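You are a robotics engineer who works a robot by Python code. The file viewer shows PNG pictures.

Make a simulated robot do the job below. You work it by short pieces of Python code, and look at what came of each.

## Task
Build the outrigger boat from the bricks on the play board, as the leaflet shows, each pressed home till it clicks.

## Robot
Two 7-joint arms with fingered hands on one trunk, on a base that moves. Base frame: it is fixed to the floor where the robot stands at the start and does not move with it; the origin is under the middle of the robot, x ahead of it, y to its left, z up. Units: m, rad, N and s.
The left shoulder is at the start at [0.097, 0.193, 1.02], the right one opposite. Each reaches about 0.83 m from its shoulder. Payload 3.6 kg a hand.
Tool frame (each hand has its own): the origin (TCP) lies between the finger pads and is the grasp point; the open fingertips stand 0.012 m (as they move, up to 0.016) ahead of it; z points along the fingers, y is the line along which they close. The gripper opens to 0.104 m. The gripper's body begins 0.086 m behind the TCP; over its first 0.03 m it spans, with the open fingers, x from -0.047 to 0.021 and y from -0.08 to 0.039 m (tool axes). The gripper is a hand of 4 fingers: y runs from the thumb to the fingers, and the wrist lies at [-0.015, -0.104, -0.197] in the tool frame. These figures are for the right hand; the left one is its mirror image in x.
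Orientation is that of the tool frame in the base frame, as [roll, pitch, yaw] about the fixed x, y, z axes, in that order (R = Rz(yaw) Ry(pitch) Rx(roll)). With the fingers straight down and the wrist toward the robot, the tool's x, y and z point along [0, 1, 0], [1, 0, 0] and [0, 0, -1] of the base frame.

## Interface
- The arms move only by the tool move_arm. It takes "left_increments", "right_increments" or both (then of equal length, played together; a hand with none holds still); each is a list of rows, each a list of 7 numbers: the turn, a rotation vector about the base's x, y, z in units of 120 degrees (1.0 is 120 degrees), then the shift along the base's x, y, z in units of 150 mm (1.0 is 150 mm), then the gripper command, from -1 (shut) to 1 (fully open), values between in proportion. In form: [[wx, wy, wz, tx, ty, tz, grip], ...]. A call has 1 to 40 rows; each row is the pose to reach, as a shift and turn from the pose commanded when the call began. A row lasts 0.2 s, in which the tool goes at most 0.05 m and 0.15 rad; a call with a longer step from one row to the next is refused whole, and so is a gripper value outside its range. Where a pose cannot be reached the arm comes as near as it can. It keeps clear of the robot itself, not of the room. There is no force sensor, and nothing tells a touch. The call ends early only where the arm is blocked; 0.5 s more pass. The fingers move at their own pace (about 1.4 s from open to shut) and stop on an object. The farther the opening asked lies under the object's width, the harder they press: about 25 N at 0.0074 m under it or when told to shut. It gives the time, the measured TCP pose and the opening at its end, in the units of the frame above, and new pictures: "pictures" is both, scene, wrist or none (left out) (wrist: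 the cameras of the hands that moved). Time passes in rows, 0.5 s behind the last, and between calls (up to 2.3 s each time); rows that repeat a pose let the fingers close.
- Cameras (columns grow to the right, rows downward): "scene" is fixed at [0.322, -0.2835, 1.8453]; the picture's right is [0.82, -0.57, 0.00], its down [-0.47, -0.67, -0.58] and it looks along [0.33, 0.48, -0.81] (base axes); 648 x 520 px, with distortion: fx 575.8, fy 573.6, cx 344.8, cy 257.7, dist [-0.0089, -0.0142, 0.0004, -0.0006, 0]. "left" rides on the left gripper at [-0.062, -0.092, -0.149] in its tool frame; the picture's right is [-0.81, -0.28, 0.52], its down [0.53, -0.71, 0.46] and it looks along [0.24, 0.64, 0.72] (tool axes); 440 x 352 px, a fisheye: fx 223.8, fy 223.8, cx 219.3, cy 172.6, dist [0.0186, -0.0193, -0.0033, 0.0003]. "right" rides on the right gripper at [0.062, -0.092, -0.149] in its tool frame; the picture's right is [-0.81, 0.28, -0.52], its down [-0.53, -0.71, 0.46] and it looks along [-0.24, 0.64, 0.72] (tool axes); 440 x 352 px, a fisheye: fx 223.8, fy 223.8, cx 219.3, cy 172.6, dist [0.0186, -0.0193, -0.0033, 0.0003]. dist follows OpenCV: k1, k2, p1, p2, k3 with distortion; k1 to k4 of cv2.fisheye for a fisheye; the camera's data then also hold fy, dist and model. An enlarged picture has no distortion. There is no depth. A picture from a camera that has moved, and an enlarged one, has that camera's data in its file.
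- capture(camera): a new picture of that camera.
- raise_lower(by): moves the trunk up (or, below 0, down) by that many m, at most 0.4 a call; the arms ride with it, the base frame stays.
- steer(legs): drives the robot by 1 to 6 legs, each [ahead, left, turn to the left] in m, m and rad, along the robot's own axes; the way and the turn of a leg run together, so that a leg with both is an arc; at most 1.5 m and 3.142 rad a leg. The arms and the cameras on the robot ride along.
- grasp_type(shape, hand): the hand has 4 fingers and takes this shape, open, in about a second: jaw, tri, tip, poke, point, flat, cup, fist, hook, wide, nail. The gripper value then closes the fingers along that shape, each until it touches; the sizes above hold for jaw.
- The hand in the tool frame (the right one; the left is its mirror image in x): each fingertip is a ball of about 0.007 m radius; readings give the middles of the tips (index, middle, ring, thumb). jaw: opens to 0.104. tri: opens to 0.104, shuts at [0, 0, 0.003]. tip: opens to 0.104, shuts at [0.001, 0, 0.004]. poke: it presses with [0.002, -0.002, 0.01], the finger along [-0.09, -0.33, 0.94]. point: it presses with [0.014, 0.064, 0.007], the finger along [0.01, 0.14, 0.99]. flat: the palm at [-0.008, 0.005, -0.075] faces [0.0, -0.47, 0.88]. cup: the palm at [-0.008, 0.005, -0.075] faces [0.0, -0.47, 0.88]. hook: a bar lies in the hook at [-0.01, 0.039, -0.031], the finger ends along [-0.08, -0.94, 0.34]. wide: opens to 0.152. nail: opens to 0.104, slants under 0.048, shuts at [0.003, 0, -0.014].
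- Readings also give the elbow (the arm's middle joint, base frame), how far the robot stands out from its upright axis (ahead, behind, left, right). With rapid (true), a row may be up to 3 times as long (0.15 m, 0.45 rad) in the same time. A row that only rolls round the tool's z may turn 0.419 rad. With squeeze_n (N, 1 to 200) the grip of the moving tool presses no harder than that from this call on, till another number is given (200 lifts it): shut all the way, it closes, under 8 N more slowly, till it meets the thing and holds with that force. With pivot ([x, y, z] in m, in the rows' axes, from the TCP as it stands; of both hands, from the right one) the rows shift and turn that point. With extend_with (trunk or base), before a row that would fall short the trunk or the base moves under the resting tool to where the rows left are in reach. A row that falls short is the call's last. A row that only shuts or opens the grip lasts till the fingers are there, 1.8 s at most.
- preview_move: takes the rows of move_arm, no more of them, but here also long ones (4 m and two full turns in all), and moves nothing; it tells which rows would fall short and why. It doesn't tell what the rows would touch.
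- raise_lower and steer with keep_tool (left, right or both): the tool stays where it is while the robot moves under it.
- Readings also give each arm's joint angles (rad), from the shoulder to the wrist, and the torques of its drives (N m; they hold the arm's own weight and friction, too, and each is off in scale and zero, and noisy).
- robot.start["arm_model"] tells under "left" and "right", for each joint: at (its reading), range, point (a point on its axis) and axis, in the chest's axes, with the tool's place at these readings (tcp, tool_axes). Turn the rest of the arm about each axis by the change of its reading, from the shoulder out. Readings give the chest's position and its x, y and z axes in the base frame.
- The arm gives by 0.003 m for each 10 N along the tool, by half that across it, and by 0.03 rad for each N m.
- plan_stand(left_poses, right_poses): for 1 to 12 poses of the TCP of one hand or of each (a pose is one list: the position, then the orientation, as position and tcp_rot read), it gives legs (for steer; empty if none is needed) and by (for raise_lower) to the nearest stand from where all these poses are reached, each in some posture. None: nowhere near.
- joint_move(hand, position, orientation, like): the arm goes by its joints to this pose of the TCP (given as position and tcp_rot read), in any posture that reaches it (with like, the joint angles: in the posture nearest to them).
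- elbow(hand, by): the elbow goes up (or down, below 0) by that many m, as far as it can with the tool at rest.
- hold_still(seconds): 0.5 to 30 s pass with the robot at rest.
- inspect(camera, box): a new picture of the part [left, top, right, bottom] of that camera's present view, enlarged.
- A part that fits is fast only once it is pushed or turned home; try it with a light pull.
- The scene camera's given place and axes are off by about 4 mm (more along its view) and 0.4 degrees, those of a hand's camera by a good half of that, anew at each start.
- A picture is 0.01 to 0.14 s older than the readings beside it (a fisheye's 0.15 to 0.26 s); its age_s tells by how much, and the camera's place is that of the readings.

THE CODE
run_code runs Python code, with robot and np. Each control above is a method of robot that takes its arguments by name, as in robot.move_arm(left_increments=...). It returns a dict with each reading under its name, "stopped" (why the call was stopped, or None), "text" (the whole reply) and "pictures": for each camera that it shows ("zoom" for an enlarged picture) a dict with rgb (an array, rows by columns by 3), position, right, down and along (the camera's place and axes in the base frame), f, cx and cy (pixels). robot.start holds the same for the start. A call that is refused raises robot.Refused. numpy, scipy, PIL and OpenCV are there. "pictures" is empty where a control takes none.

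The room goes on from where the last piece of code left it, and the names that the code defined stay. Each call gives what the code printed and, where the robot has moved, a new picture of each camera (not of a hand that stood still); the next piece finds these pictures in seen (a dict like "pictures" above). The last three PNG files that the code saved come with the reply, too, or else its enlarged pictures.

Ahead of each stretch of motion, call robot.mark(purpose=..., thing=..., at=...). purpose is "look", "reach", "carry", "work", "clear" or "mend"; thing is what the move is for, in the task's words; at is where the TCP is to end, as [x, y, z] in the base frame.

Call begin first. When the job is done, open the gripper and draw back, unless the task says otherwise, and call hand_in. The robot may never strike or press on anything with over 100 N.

Request:
begin()

```text
The code runs in /workdir/runs/start0.
clock: 0.0
left_position: [0.3132, 0.4051, 1.0684]
left_tcp_rot: [3.141, 0.002, 1.57]
left_width: 0.1035
left_shape: jaw
left_fingertips: [[-0.0062, 0.0578, 0.0027], [0.012, 0.0588, 0.0041], [0.0282, 0.0591, 0.0005], [0.0001, -0.0582, 0.0017]]
left_joint angles: [0.101, 1.459, 1.676, 2.089, 1.787, -2.011, 0.452]
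left_joint torques: [2.9, 11.0, 3.18, -1.88, -0.11, 0.64, 0.04]
left_elbow: [0.0906, 0.5086, 1.0154]
right_position: [0.4202, 0.0182, 1.0728]
right_tcp_rot: [-3.14, 0.002, 1.572]
right_width: 0.1036
right_shape: jaw
right_fingertips: [[0.0069, 0.0575, 0.0031], [-0.0116, 0.059, 0.0037], [-0.0281, 0.0592, 0.0005], [-0.0003, -0.0585, 0.002]]
right_joint angles: [2.646, 0.295, -1.112, 1.948, -1.627, 2.011, -1.55]
right_joint torques: [10.65, 1.23, 6.02, -3.15, -0.69, -0.06, 0.08]
right_elbow: [0.3701, -0.2629, 1.1628]
trunk travel left (down, up): [-0.247, 0.289]
robot x, y, heading: [0.0014, 0.003, 0.005]
stands out: [0.496, 0.292, 0.568, 0.324]
chest position: [0.0795, 0.0001, 1.0314]
chest axes: [[0.7997, 0.0, -0.6004], [0.0, 1.0, 0.0], [0.6004, 0.0, 0.7997]]
at 0 s; pictures: scene, right, left
```

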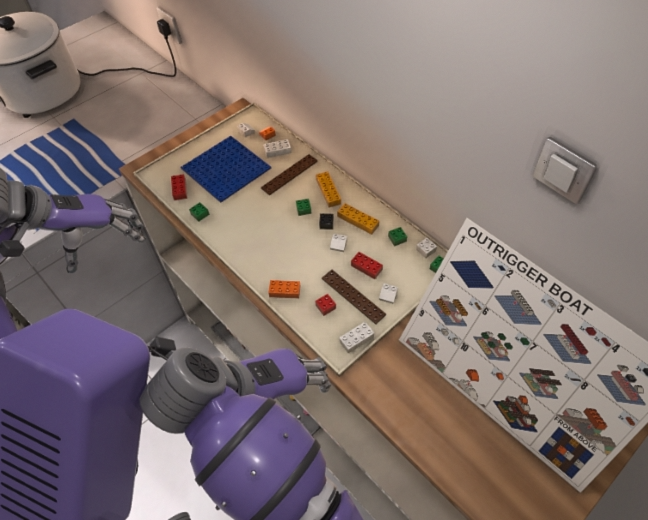

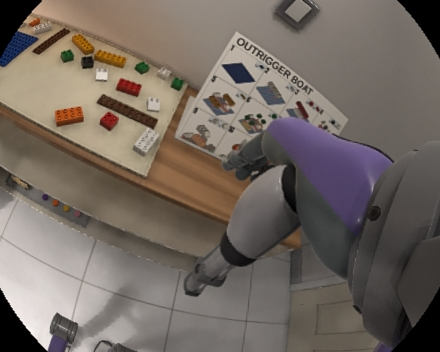

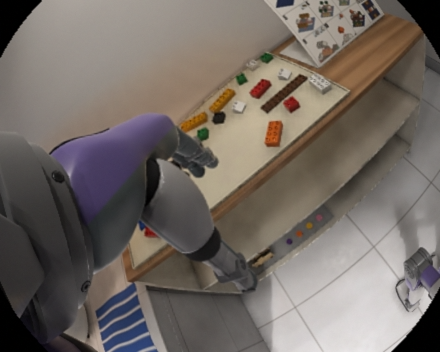

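```python
from PIL import Image
import cv2
print(robot.start.keys())
def save(r,name,key='zoom'):
    p=r['pictures'][key]
    Image.fromarray(p['rgb']).save(name)
    return p
r=robot.inspect(camera='scene',box=[390,210,648,500])
p=save(r,'leaf.png'); print(p['rgb'].shape,{k:v for k,v in p.items() if k!='rgb'})
r=robot.inspect(camera='scene',box=[120,90,460,380])
p=save(r,'board.png'); print(p['rgb'].shape,{k:v for k,v in p.items() if k!='rgb'})
print({k:v for k,v in robot.start['pictures']['scene'].items() if k!='rgb'})
print(robot.start['arm_model'])
```

```text
dict_keys(['stopped', 'text', 'clock', 'left_position', 'left_tcp_rot', 'left_width', 'left_shape', 'left_fingertips', 'left_joint angles', 'left_joint torques', 'left_elbow', 'right_position', 'right_tcp_rot', 'right_width', 'right_shape', 'right_fingertips', 'right_joint angles', 'right_joint torques', 'right_elbow', 'trunk travel left (down, up)', 'robot x, y, heading', 'stands out', 'chest position', 'chest axes', 'pictures', 'arm_model'])
(520, 648, 3) {'position': array([ 0.322 , -0.2835,  1.8453]), 'right': array([ 0.8207, -0.5713,  0.    ]), 'down': array([-0.4655, -0.6687, -0.5798]), 'along': array([ 0.3313,  0.4759, -0.8147]), 'f': 1021.1, 'cx': 30.9, 'cy': 85.2, 'age_s': 0.052}
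(520, 648, 3) {'position': array([ 0.322 , -0.2835,  1.8453]), 'right': array([ 0.8207, -0.5713,  0.    ]), 'down': array([-0.4655, -0.6687, -0.5798]), 'along': array([ 0.3313,  0.4759, -0.8147]), 'f': 1025.6, 'cx': 421.7, 'cy': 300.7, 'age_s': 0.052}
{'position': array([ 0.322 , -0.2835,  1.8453]), 'right': array([ 0.8207, -0.5713,  0.    ]), 'down': array([-0.4655, -0.6687, -0.5798]), 'along': array([ 0.3313,  0.4759, -0.8147]), 'f': 575.8, 'cx': 344.8, 'cy': 257.7, 'fy': 573.6, 'dist': array([-0.0089, -0.0142,  0.0004, -0.0006,  0.    ]), 'model': 'radial', 'age_s': 0.052}
{'left': {'at': [0.10053, 1.45892, 1.67639, 2.08881, 1.78757, -2.0101, 0.45204], 'range': [[-1.15192, 2.96706], [-0.40143, 2.56563], [-2.56563, 2.56563], [0.03491, 2.51327], [-2.86234, 2.86234], [-2.00713, 2.00713], [-3.00197, 3.00197]], 'point': [[0.02, 0.1246, 0.0], [0.02, 0.1926, 0.0], [0.0211, 0.2856, -0.0104], [0.0175, 0.5059, -0.0063], [-0.002, 0.4962, 0.0879], [-0.0378, 0.4187, 0.2641], [0.0151, 0.4187, 0.2489]], 'axis': [[0.0, -1.0, 0.0], [0.9949, 0.0, 0.1004], [-0.0112, -0.9938, 0.111], [0.9789, 0.0118, 0.2041], [0.1829, 0.3957, -0.9], [-0.1214, -0.8993, -0.4201], [-0.9608, 0.0001, 0.2773]], 'slides': [False, False, False, False, False, False, False], 'tcp': [0.1642, 0.4037, 0.1691], 'tool_axes': [[0.0003, 1.0, 0.0005], [0.7997, -0.0005, 0.6004], [0.6004, 0.0003, -0.7997]]}, 'right': {'at': [2.64644, 0.29583, -1.1123, 1.94761, -1.62647, 2.00992, -1.55003], 'range': [[-1.15192, 2.96706], [-0.40143, 2.56563], [-2.56563, 2.56563], [0.03491, 2.51327], [-2.86234, 2.86234], [-2.00713, 2.00713], [-3.00197, 3.00197]], 'point': [[0.02, -0.1246, 0.0], [0.02, -0.1926, 0.0], [0.0625, -0.2199, 0.0788], [0.1541, -0.2586, 0.2755], [0.1254, -0.1739, 0.3122], [0.0444, 0.0033, 0.3317], [0.0972, 0.0034, 0.3165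]], 'axis': [[0.0, -1.0, 0.0], [0.8799, 0.0, -0.4751], [0.4545, -0.2915, 0.8417], [-0.8503, -0.4234, 0.3125], [-0.4139, 0.9049, 0.0998], [-0.2772, -0.0209, -0.9606], [0.9608, 0.0001, -0.2773]], 'slides': [False, False, False, False, False, False, False], 'tcp': [0.2463, 0.0184, 0.2367], 'tool_axes': [[-0.0001, 1.0, 0.0], [0.7997, 0.0001, 0.6004], [0.6004, 0.0, -0.7997]]}}
at 0 s; pictures: leaf.png, board.png
```

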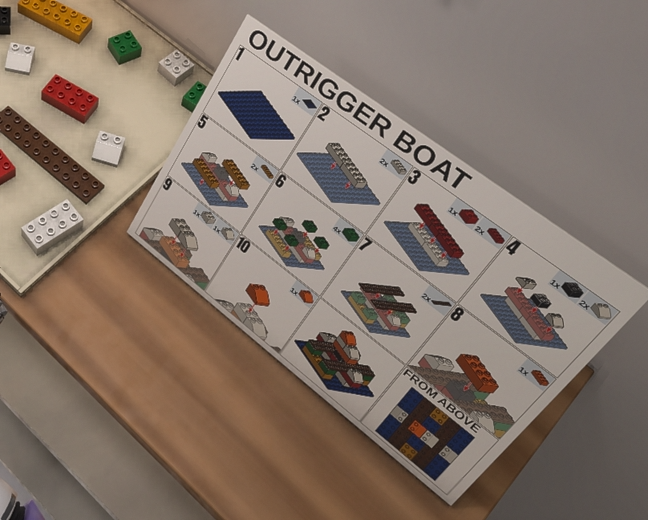

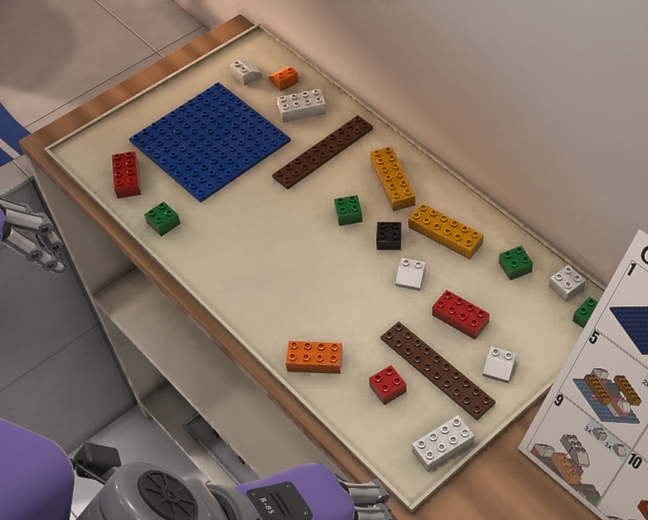

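```python
def zoom(cam,box):
    return robot.inspect(camera=cam,box=[int(b) for b in box])['pictures']['zoom']
S=robot.start['pictures']['scene']
tiles=[]
for x0 in range(380,560,80):
    for y0 in range(205,460,60):
        x1=min(x0,648-108)
        tiles.append(zoom('scene',[x1,min(y0,433),x1+108,min(y0,433)+87]))
print(len(tiles),tiles[0]['f'],tiles[0]['cx'],tiles[0]['cy'])
def mosaic(tiles,F,CX,CY,W,H):
    acc=np.zeros((H,W,3),np.float32); ws=np.zeros((H,W),np.float32)
    u,v=np.meshgrid(np.arange(W,dtype=np.float32),np.arange(H,dtype=np.float32))
    for t in tiles:
        mx=((u-CX)/F*t['f']+t['cx']).astype(np.float32); my=((v-CY)/F*t['f']+t['cy']).astype(np.float32)
        h,w=t['rgb'].shape[:2]
        im=cv2.remap(t['rgb'].astype(np.float32),mx,my,cv2.INTER_CUBIC)
        wt=np.clip(np.minimum(np.minimum(mx,w-1-mx),np.minimum(my,h-1-my))-2,0,60)
        acc+=im*wt[...,None]; ws+=wt
    return np.clip(acc/np.maximum(ws,1e-6)[...,None],0,255).astype(np.uint8)
F=575.8*6
LM=mosaic(tiles,F,(344.8-380)*6,(257.7-205)*6,(648-380)*6,(520-205)*6)
Image.fromarray(LM).save('leafm.png')
```

```text
15 3423.3 -207.0 314.8
at 0 s; pictures: leafm.png
```

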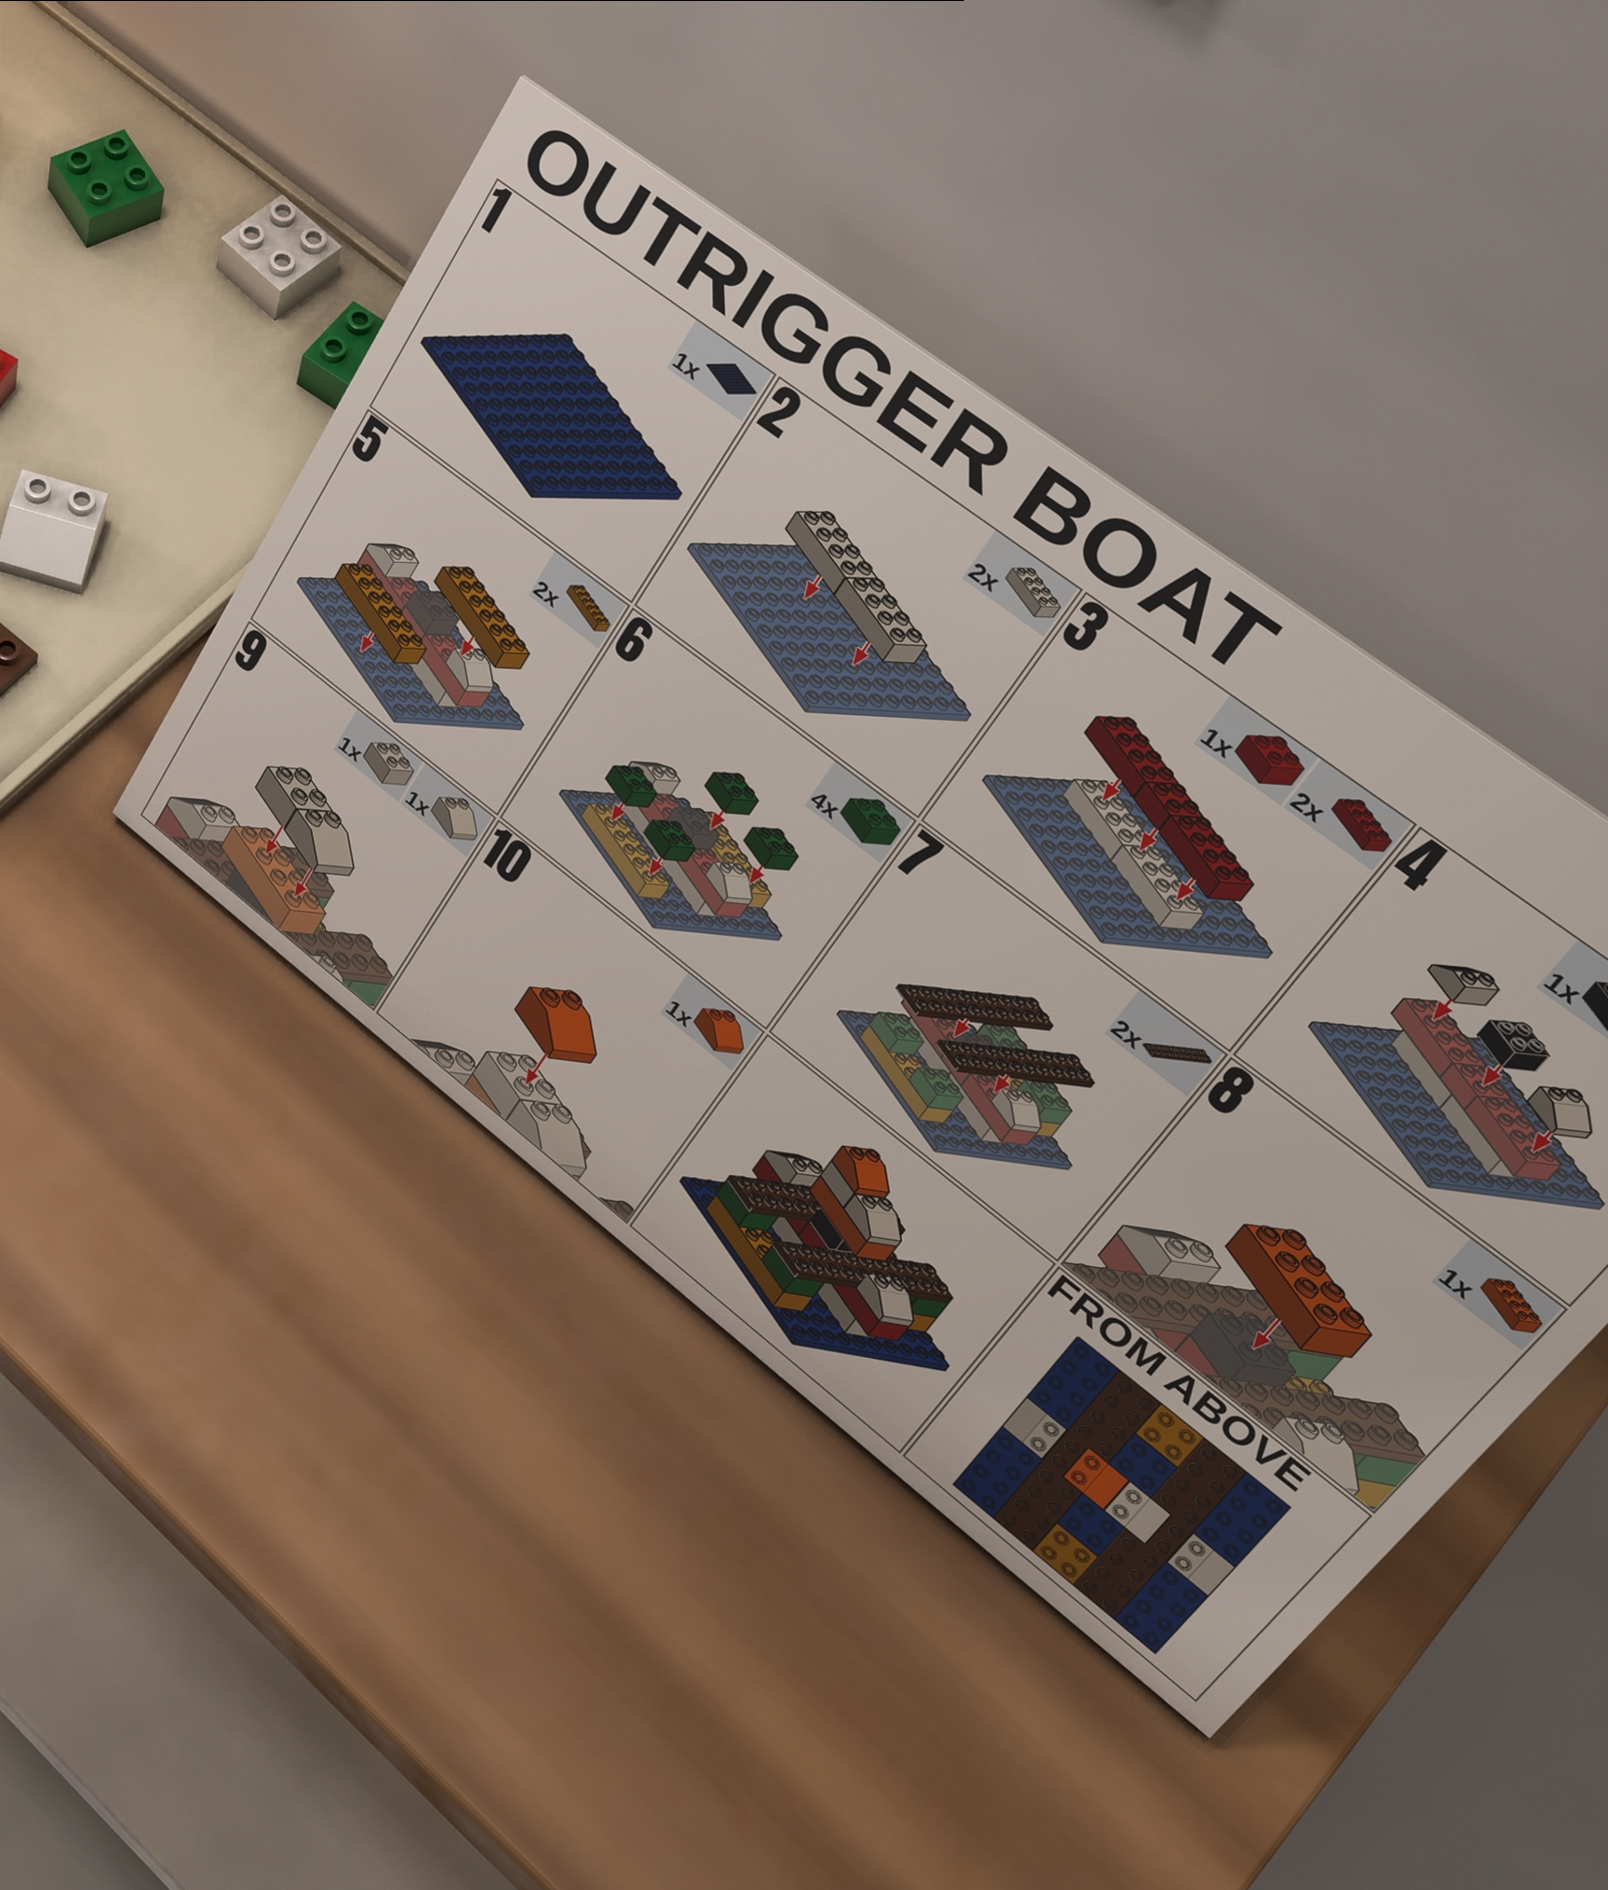

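```python
src=np.float32([[498,180],[1416,828],[904,1452],[142,818]])
dst=np.float32([[20,20],[1520,20],[1520,1520-150],[20,1520-150]])
Hm=cv2.getPerspectiveTransform(src,dst)
R=cv2.warpPerspective(LM,Hm,(2040,1400),flags=cv2.INTER_CUBIC)
R=np.clip((R/255.)**0.75*255*1.15,0,255).astype(np.uint8)
Image.fromarray(R).save('leafr.png')
tiles=[]
for x0 in range(110,420,80):
    for y0 in range(85,340,60):
        tiles.append(zoom('scene',[x0,y0,x0+108,y0+87]))
BF=575.8*6; BCX=(344.8-120)*6; BCY=(257.7-90)*6
BM=mosaic(tiles,BF,BCX,BCY,340*6,290*6)
Image.fromarray(BM).save('boardm.png')
```

```text
at 0 s; pictures: none, as the robot has not moved
```

View /workdir/runs/start0/leafr.png

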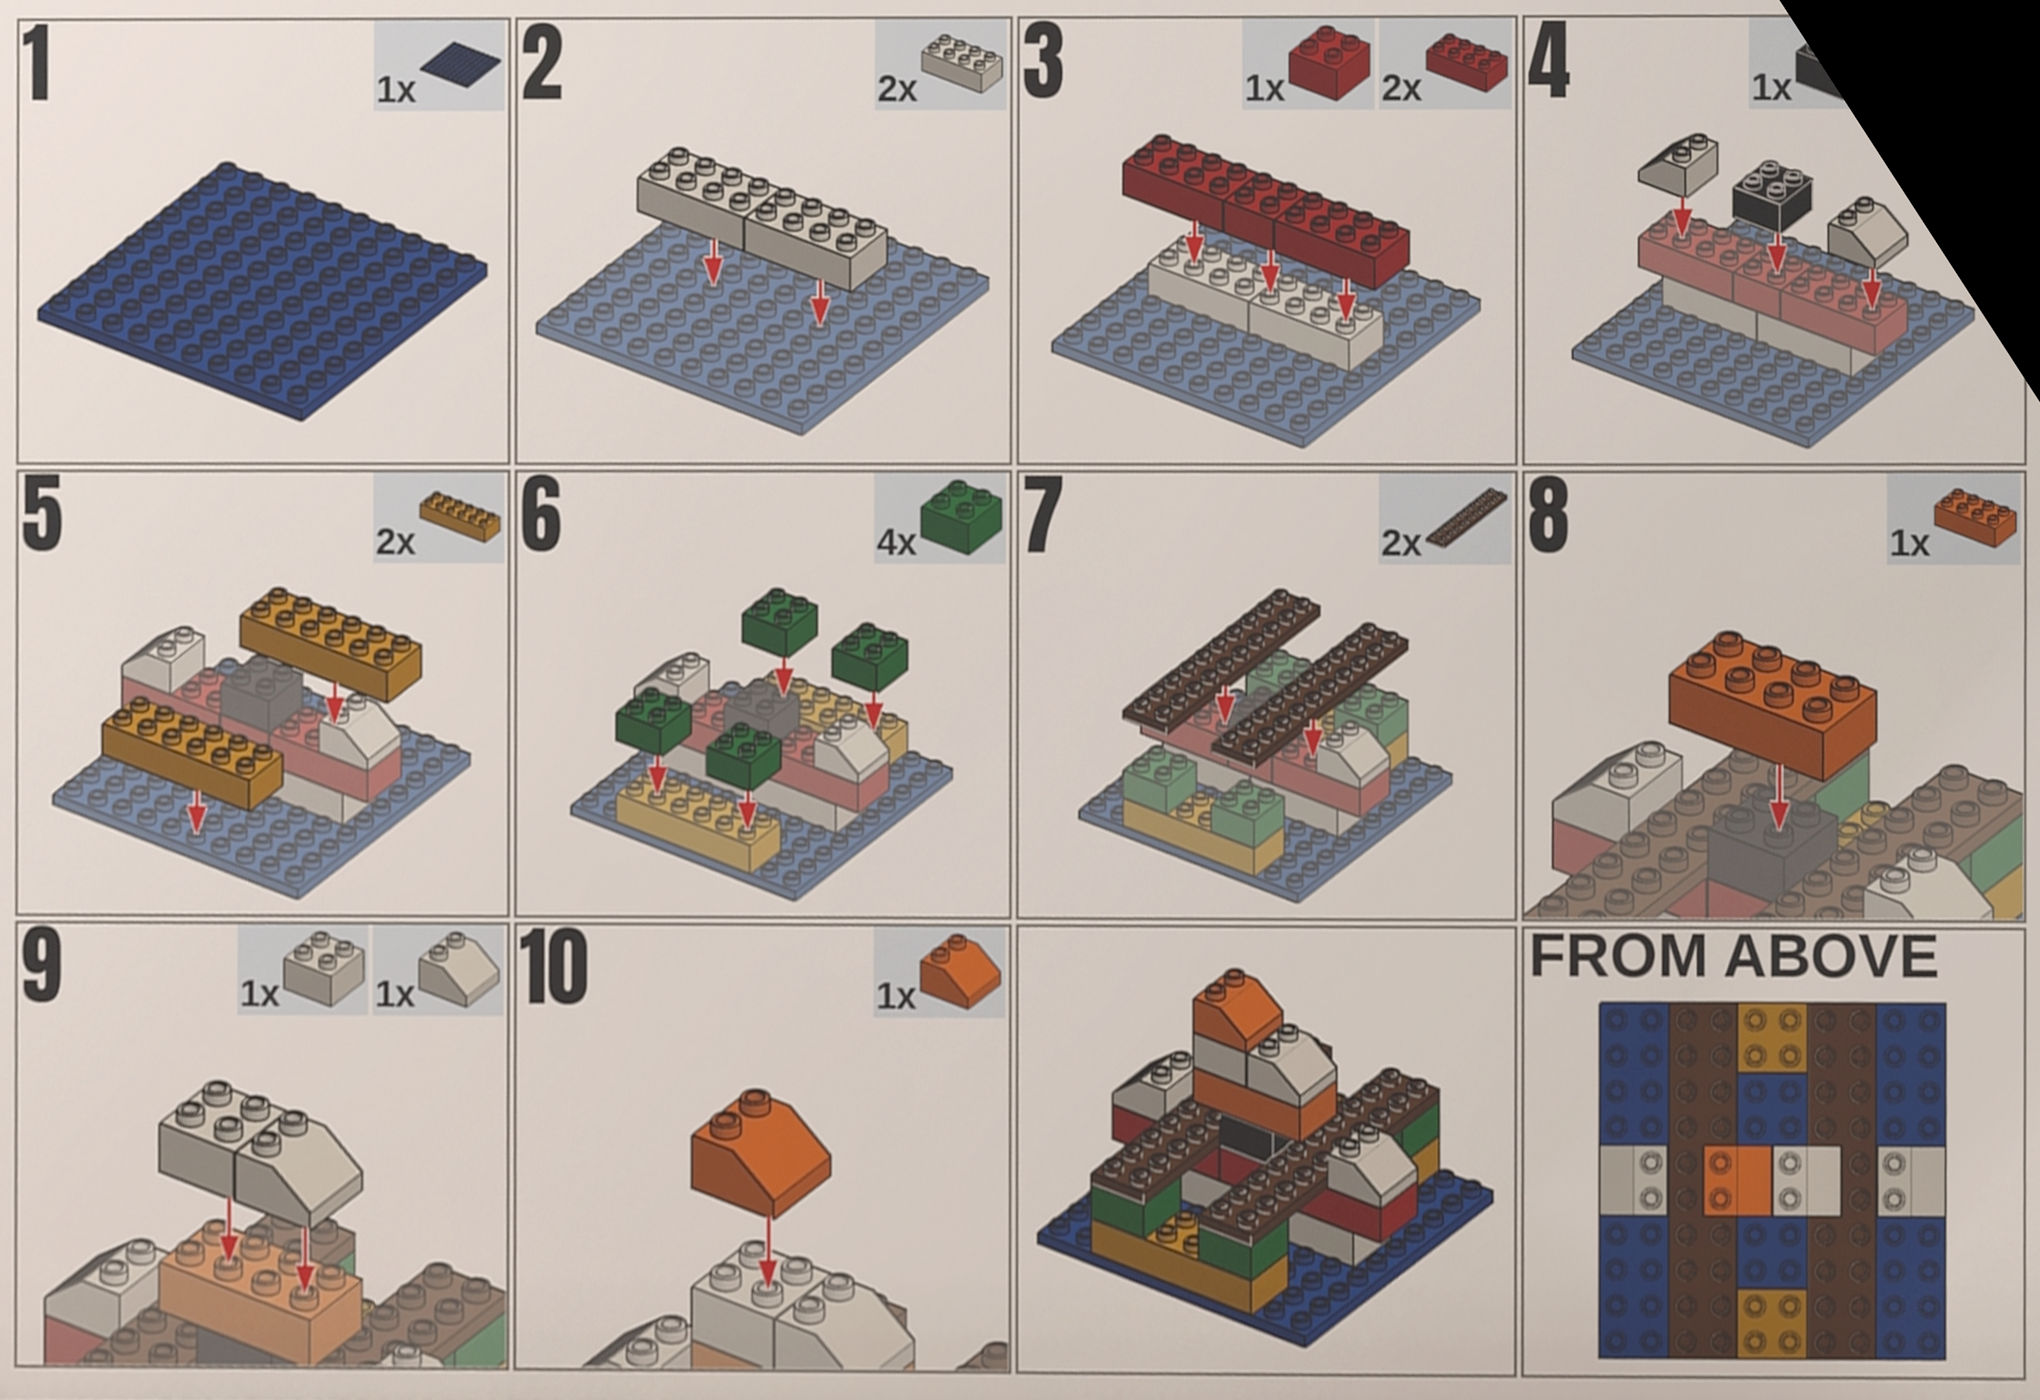

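View /workdir/runs/start0/boardm.png

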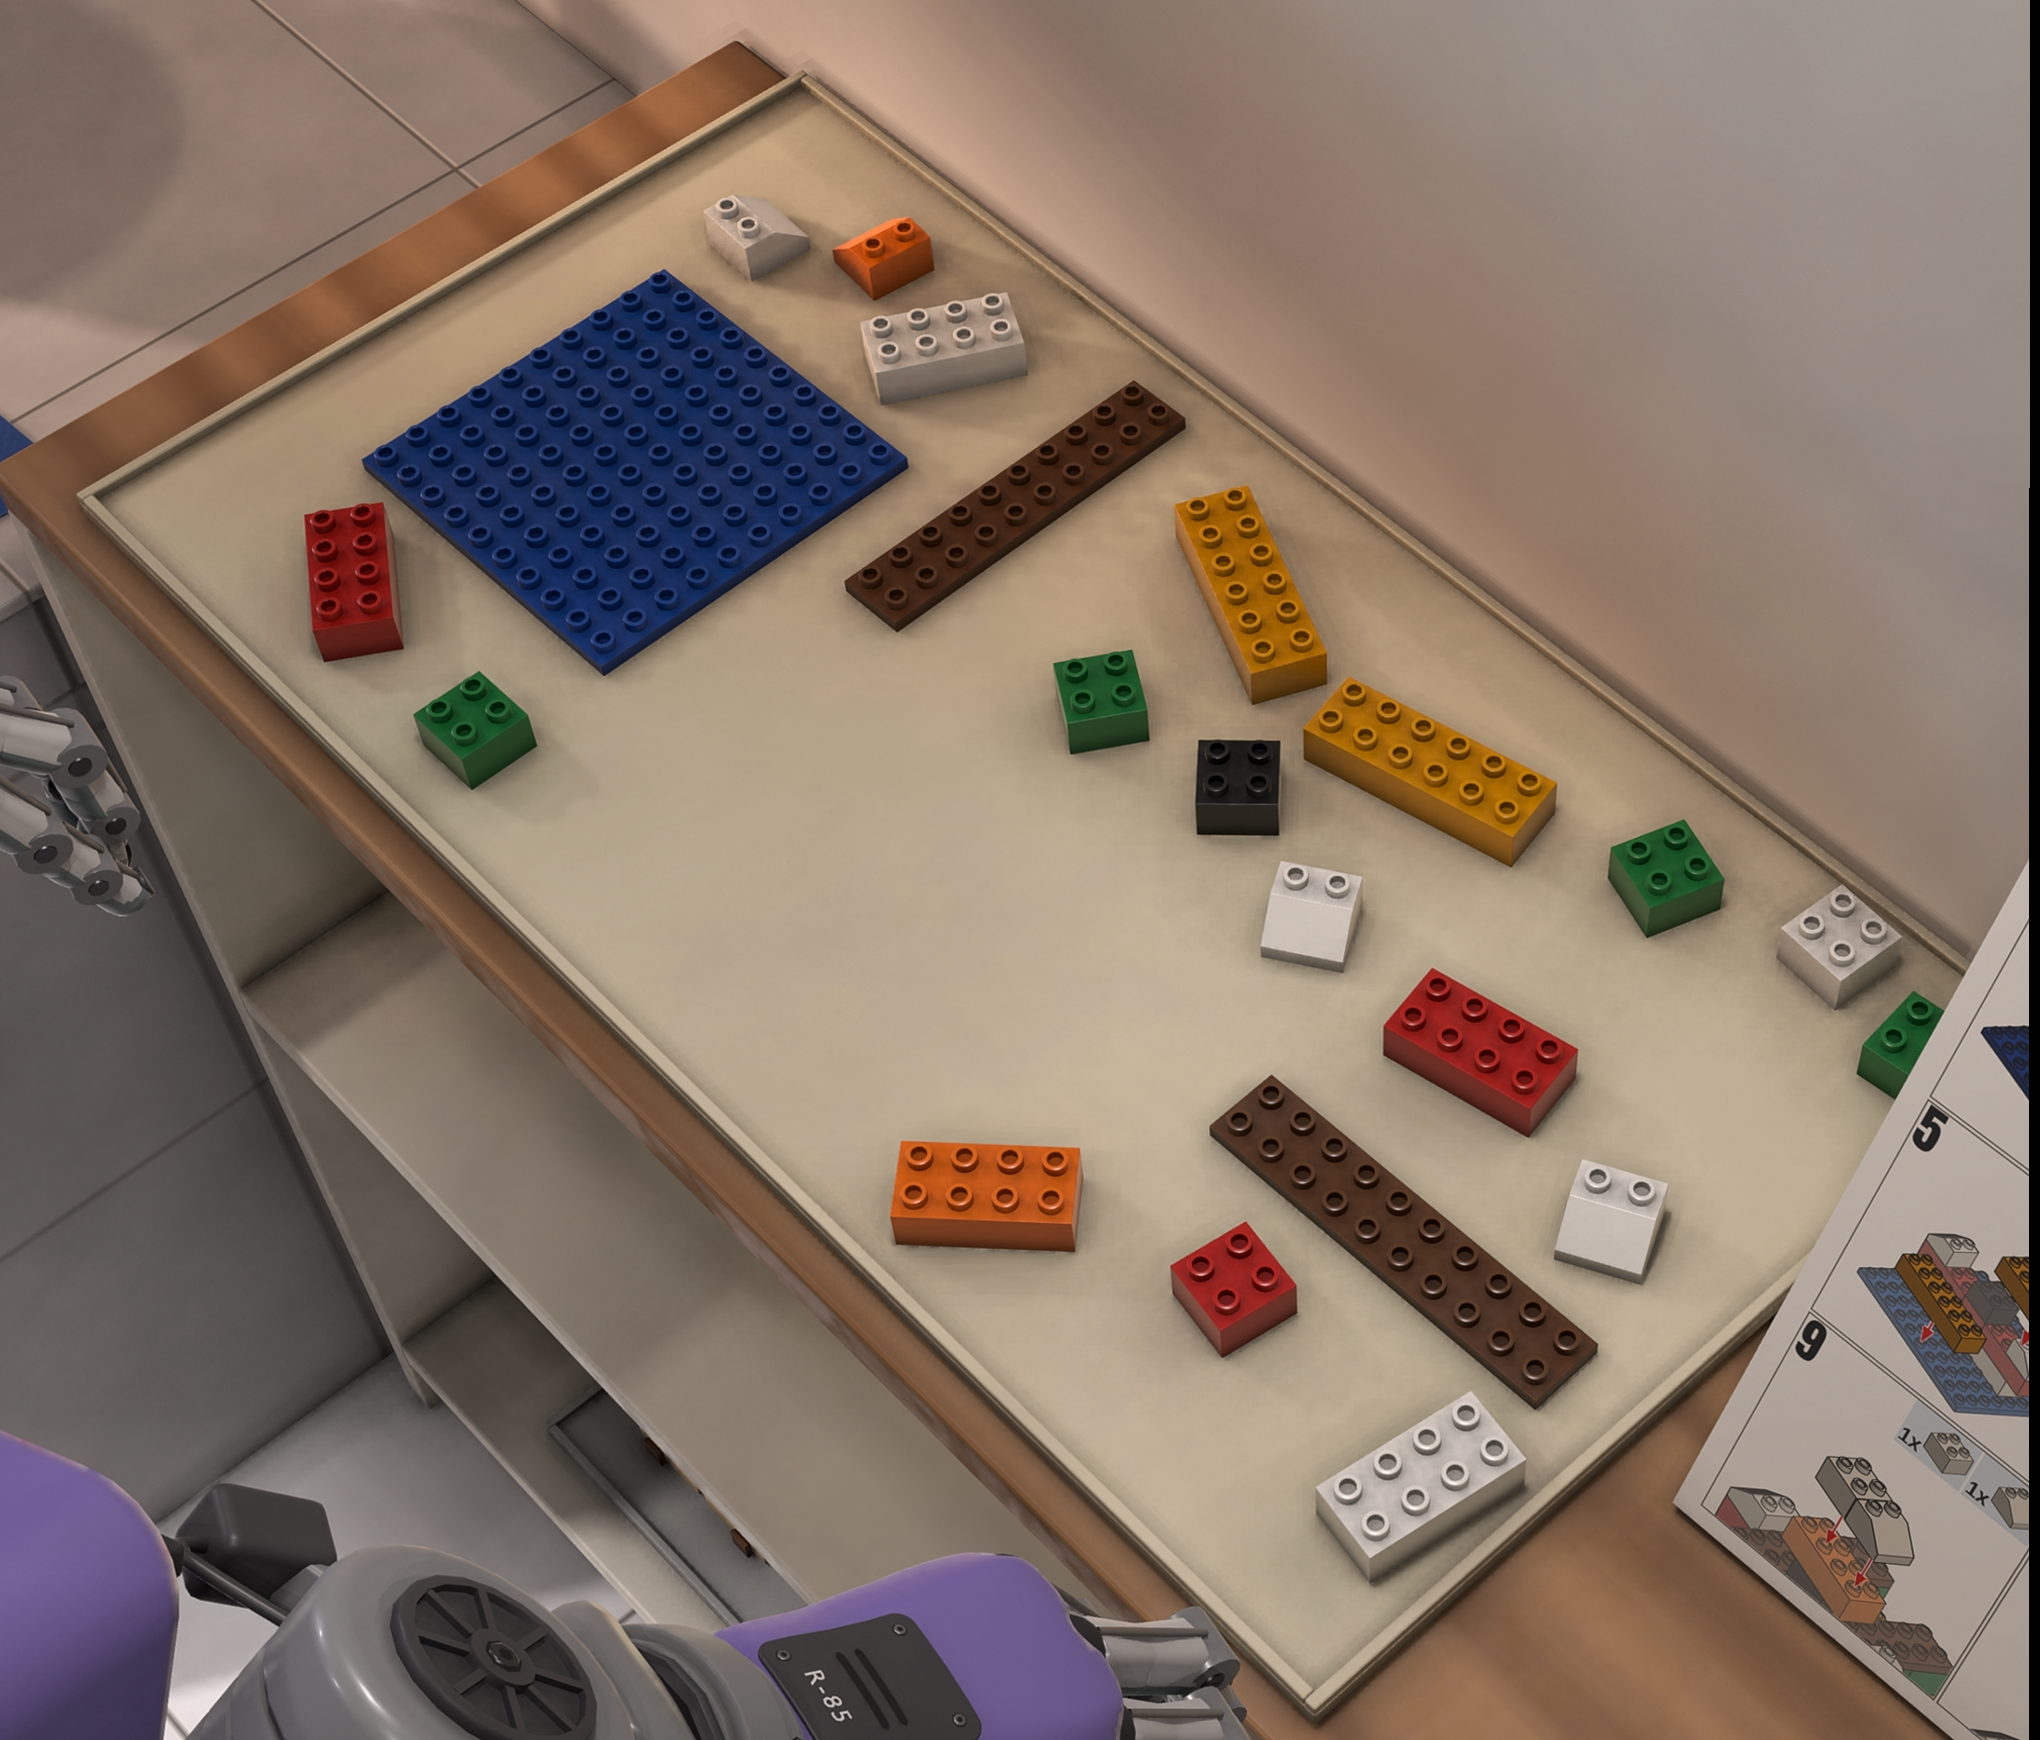

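```python
from scipy.optimize import least_squares
from scipy.spatial.transform import Rotation as Rot
def camR(p): 
    M=np.array([p['right'],p['down'],p['along']],float).T
    U,_,Vt=np.linalg.svd(M); return U@Vt
SC=dict(position=S['position'],right=S['right'],down=S['down'],along=S['along'],f=BF,cx=BCX,cy=BCY,rgb=BM)
def proj(p,X):
    X=np.atleast_2d(X); c=(X-p['position'])@camR(p)
    return np.c_[p['f']*c[:,0]/c[:,2]+p['cx'],p['f']*c[:,1]/c[:,2]+p['cy']]
def ray(p,uv):
    uv=np.atleast_2d(uv).astype(float)
    d=np.c_[(uv[:,0]-p['cx'])/p['f'],(uv[:,1]-p['cy'])/p['f'],np.ones(len(uv))]@camR(p).T
    return d/np.linalg.norm(d,axis=1)[:,None]
def onz(p,uv,z):
    d=ray(p,uv); t=(z-p['position'][2])/d[:,2]
    return p['position']+d*t[:,None]
pts=np.array([[660,280],[385,453],[604,638],[884,451]])
for z in [0.55,0.6,0.65,0.7]:
    P=onz(SC,pts,z); print(z,P.round(4).tolist(),[round(np.linalg.norm(P[i]-P[(i+1)%4])/9,5) for i in range(4)])
a=zoom('right',[0,10,200,170]); Image.fromarray(a['rgb']).resize((1320,1056),Image.BICUBIC).save('a.png'); print({k:v for k,v in a.items() if k!='rgb'},a['rgb'].shape)
b=zoom('left',[180,30,360,174]); Image.fromarray(b['rgb']).resize((1320,1056),Image.BICUBIC).save('b.png'); print({k:v for k,v in b.items() if k!='rgb'})
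```

```text
0.55 [[0.8183, 1.0819, 0.55], [0.6393, 1.0485, 0.55], [0.6729, 0.8697, 0.55], [0.8528, 0.9017, 0.55]] [np.float64(0.02023), np.float64(0.02022), np.float64(0.0203), np.float64(0.02039)]
0.6 [[0.7992, 1.0292, 0.6], [0.6271, 0.9971, 0.6], [0.6593, 0.8251, 0.6], [0.8323, 0.8559, 0.6]] [np.float64(0.01945), np.float64(0.01944), np.float64(0.01952), np.float64(0.0196)]
0.65 [[0.78, 0.9765, 0.65], [0.6148, 0.9457, 0.65], [0.6458, 0.7806, 0.65], [0.8118, 0.8102, 0.65]] [np.float64(0.01867), np.float64(0.01866), np.float64(0.01874), np.float64(0.01881)]
0.7 [[0.7609, 0.9238, 0.7], [0.6026, 0.8942, 0.7], [0.6322, 0.7361, 0.7], [0.7913, 0.7644, 0.7]] [np.float64(0.01789), np.float64(0.01788), np.float64(0.01795), np.float64(0.01803)]
{'position': array([0.3291, 0.0794, 1.222 ]), 'right': array([ 0.2752, -0.8104,  0.5172]), 'down': array([-0.7128, -0.533 , -0.4559]), 'along': array([ 0.6452, -0.2431, -0.7244]), 'f': 206.3, 'cx': 442.2, 'cy': 442.2, 'age_s': 0.221} (440, 440, 3)
{'position': array([0.2219, 0.3423, 1.2159]), 'right': array([-0.2749, -0.8104, -0.5174]), 'down': array([-0.7132,  0.5328, -0.4555]), 'along': array([ 0.6449,  0.2438, -0.7244]), 'f': 407.2, 'cx': 83.6, 'cy': 398.8, 'age_s': 0.154}
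at 0 s; pictures: a.png, b.png
```

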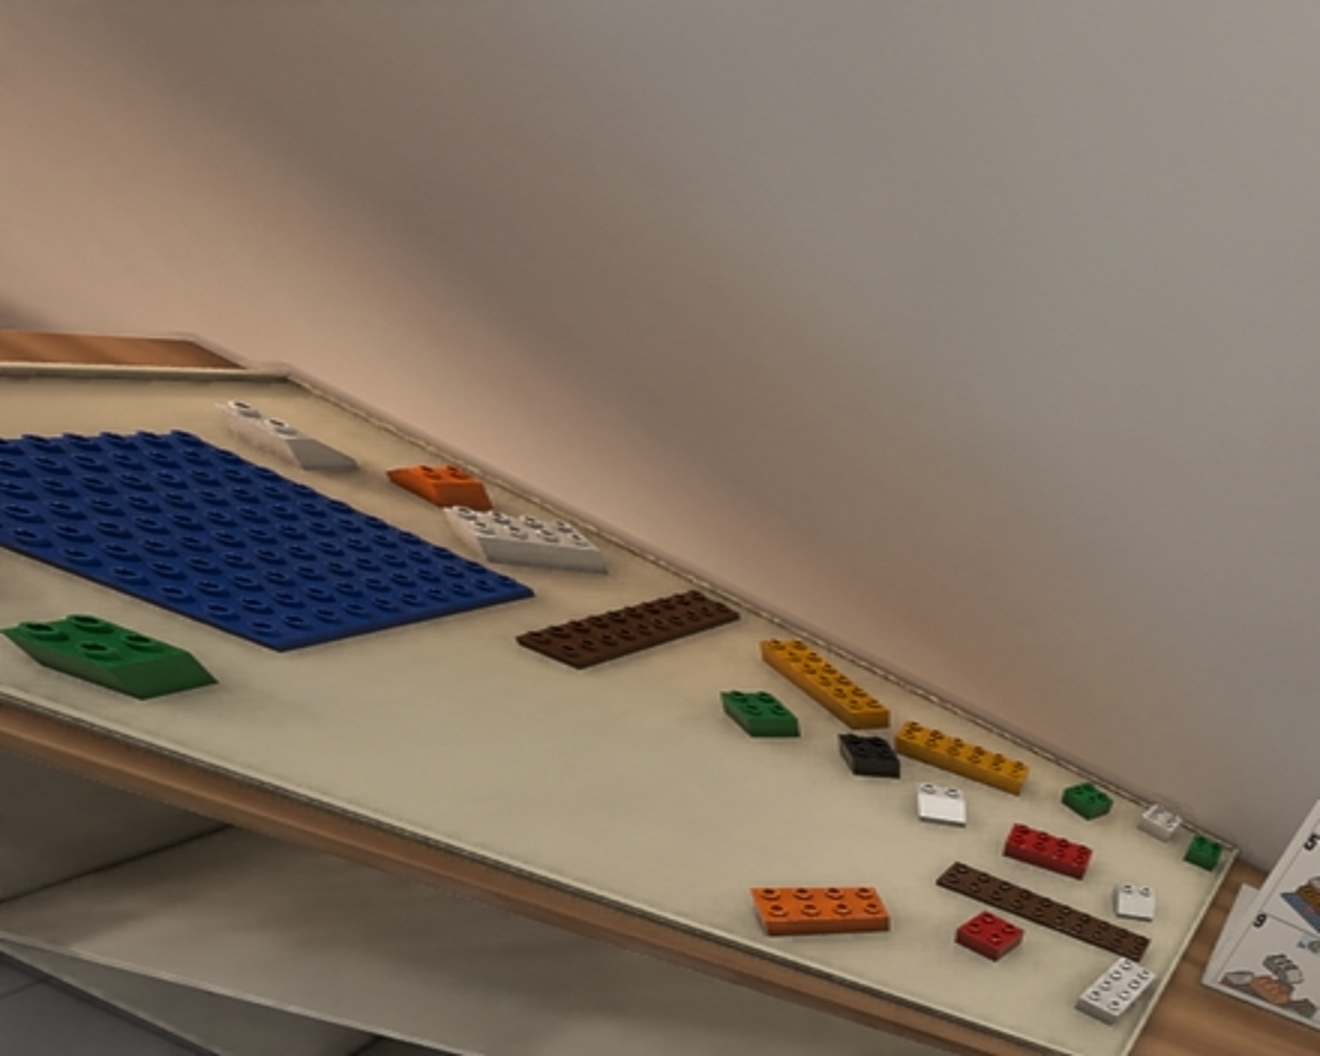

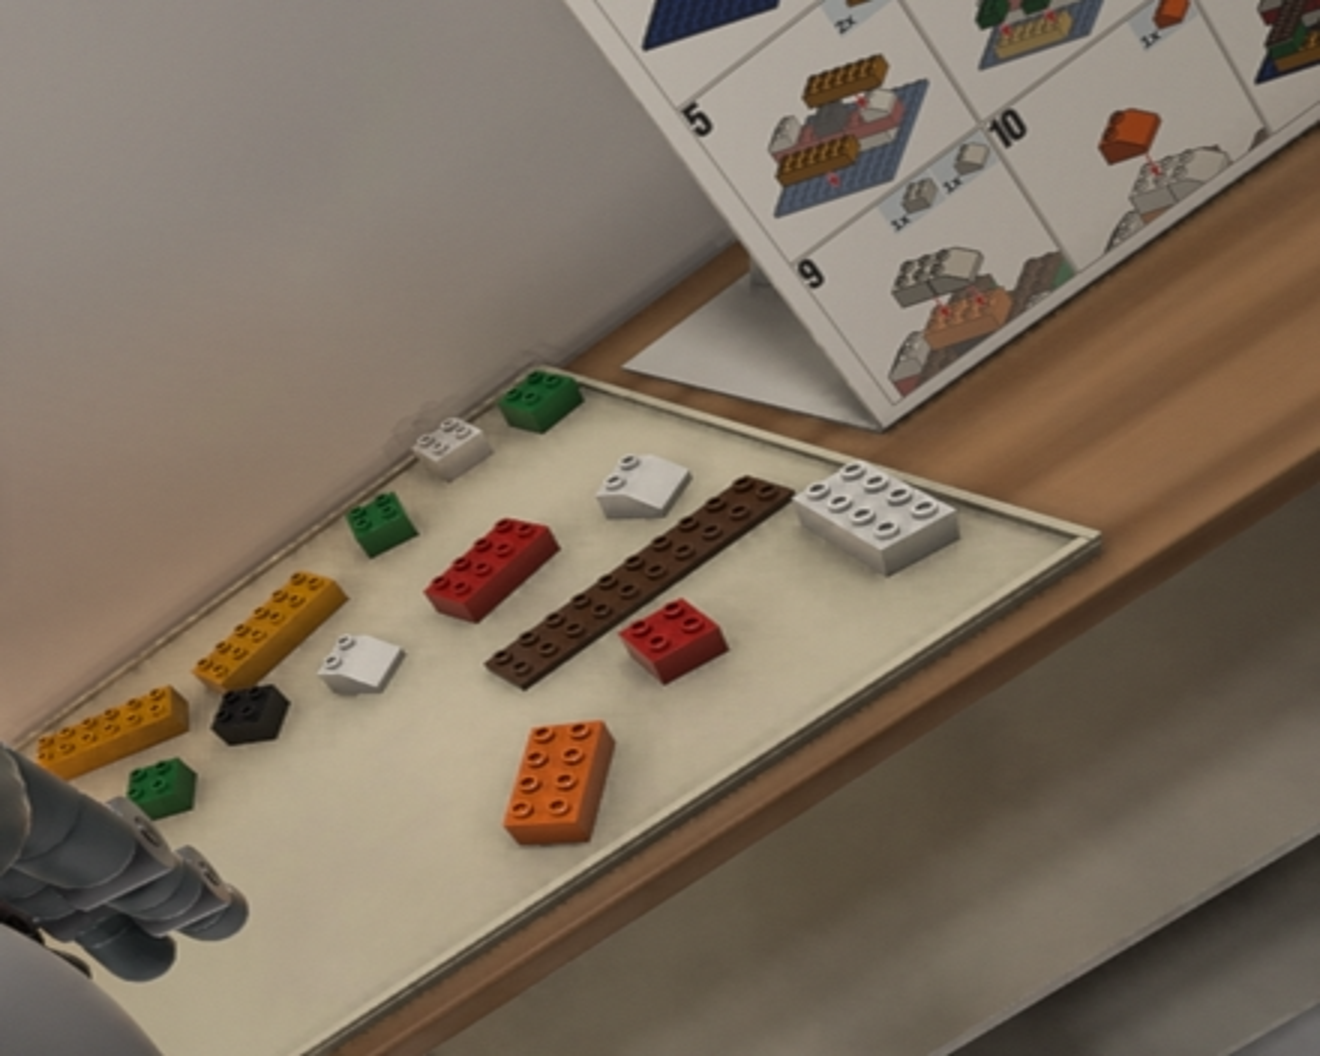

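```python
print(b['rgb'].shape)
def tri(views):
    A=np.zeros((3,3));B=np.zeros(3)
    for p,uv in views:
        d=ray(p,uv)[0]; M=np.eye(3)-np.outer(d,d); A+=M; B+=M@p['position']
    X=np.linalg.solve(A,B)
    return X,[np.linalg.norm(np.cross(X-p['position'],ray(p,uv)[0])) for p,uv in views]
hb,wb=b['rgb'].shape[:2]
def ub(u,v): return [(u+.5)*wb/1320-.5,(v+.5)*hb/1056-.5]
def ua(u,v): return [(u+.5)/3-.5,(v+.5)*440/1056-.5]
for s,bb,aa in [((918,1156),(521,808),(770,892)),((1055,1160),(543,734),(866,892)),((1050,1198),(578,731),(874,909)),((1375,1523),(924,507),(1097,1000))]:
    print(tri([(SC,s),(b,ub(*bb))]),tri([(SC,s),(a,ua(*aa))]))
for s,aa in [((604,638),(258,632)),((884,451),(508,581)),((660,280),(180,436))]:
    print(tri([(SC,s),(a,ua(*aa))]))
for z in [0.78,0.8,0.82,0.84]:
    P=onz(SC,pts,z); print(z,P.round(4).tolist(),[round(np.linalg.norm(P[i]-P[(i+1)%4])/9,5) for i in range(4)])
```

```text
(440, 440, 3)
(array([0.57041179, 0.33648153, 0.83436366]), [np.float64(0.003938927352565911), np.float64(0.003938927352565985)]) (array([0.57458122, 0.3393213 , 0.82820477]), [np.float64(0.003954147221341231), np.float64(0.003954147221341136)])
(array([0.60861798, 0.30798436, 0.83357176]), [np.float64(0.004288668984504154), np.float64(0.0042886689845042444)]) (array([0.61163945, 0.30794412, 0.83109688]), [np.float64(0.004705410016997793), np.float64(0.004705410016997871)])
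(array([0.59893442, 0.29592246, 0.83349041]), [np.float64(0.004205713230370489), np.float64(0.00420571323037054)]) (array([0.6018684 , 0.29555892, 0.8298566 ]), [np.float64(0.005430253112580218), np.float64(0.005430253112580232)])
(array([0.6187798 , 0.12996043, 0.83498663]), [np.float64(0.0040445500082165655), np.float64(0.004044550008216678)]) (array([0.62680701, 0.13914553, 0.81774718]), [np.float64(0.0008815845397605973), np.float64(0.0008815845397606845)])
(array([0.60952431, 0.65807781, 0.78645452]), [np.float64(0.0011600907609581044), np.float64(0.0011600907609578546)])
(array([0.74993537, 0.66652159, 0.80366313]), [np.float64(0.0027976467154326766), np.float64(0.0027976467154327677)])
(array([0.7229271 , 0.81657334, 0.80071358]), [np.float64(0.0010934765540567045), np.float64(0.001093476554056635)])
0.78 [[0.7302, 0.8394, 0.78], [0.583, 0.812, 0.78], [0.6106, 0.6649, 0.78], [0.7585, 0.6912, 0.78]] [np.float64(0.01664), np.float64(0.01663), np.float64(0.0167), np.float64(0.01677)]
0.8 [[0.7225, 0.8184, 0.8], [0.5781, 0.7914, 0.8], [0.6051, 0.6471, 0.8], [0.7503, 0.6729, 0.8]] [np.float64(0.01633), np.float64(0.01631), np.float64(0.01638), np.float64(0.01645)]
0.82 [[0.7149, 0.7973, 0.82], [0.5732, 0.7708, 0.82], [0.5997, 0.6293, 0.82], [0.7421, 0.6546, 0.82]] [np.float64(0.01602), np.float64(0.016), np.float64(0.01607), np.float64(0.01614)]
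0.84 [[0.7072, 0.7762, 0.84], [0.5683, 0.7503, 0.84], [0.5943, 0.6115, 0.84], [0.7339, 0.6363, 0.84]] [np.float64(0.0157), np.float64(0.01569), np.float64(0.01576), np.float64(0.01582)]
at 0 s; pictures: none, as the robot has not moved
```

```python
def ortho(p,z,x0,x1,y0,y1,res):
    # picture: up=+x, left=+y
    H=int(round((x1-x0)/res));W=int(round((y1-y0)/res))
    yy,xx=np.meshgrid(y1-np.arange(W)*res,x1-np.arange(H)*res)
    uv=proj(p,np.c_[xx.ravel(),yy.ravel(),np.full(xx.size,z)]).astype(np.float32)
    return cv2.remap(p['rgb'],uv[:,0].reshape(H,W),uv[:,1].reshape(H,W),cv2.INTER_CUBIC)
O=ortho(SC,0.831,0.44,0.98,0.0,0.95,0.0005)
for x in np.arange(0.45,0.98,0.05):
    r_=int((0.98-x)/0.0005); cv2.line(O,(0,r_),(25,r_),(255,255,0),1); cv2.putText(O,'%.2f'%x,(28,r_+5),0,0.6,(255,255,0),1)
for y in np.arange(0.05,0.95,0.05):
    c=int((0.95-y)/0.0005); cv2.line(O,(c,0),(c,25),(255,255,0),1); cv2.putText(O,'%.2f'%y,(c-20,45),0,0.6,(255,255,0),1)
Image.fromarray(O).save('o.png')
z1=zoom('scene',[262,268,316,311]); Image.fromarray(z1['rgb']).save('z1.png')
z2=zoom('scene',[335,290,389,333]); Image.fromarray(z2['rgb']).save('z2.png')
```

```text
at 0 s; pictures: o.png, z1.png, z2.png
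```

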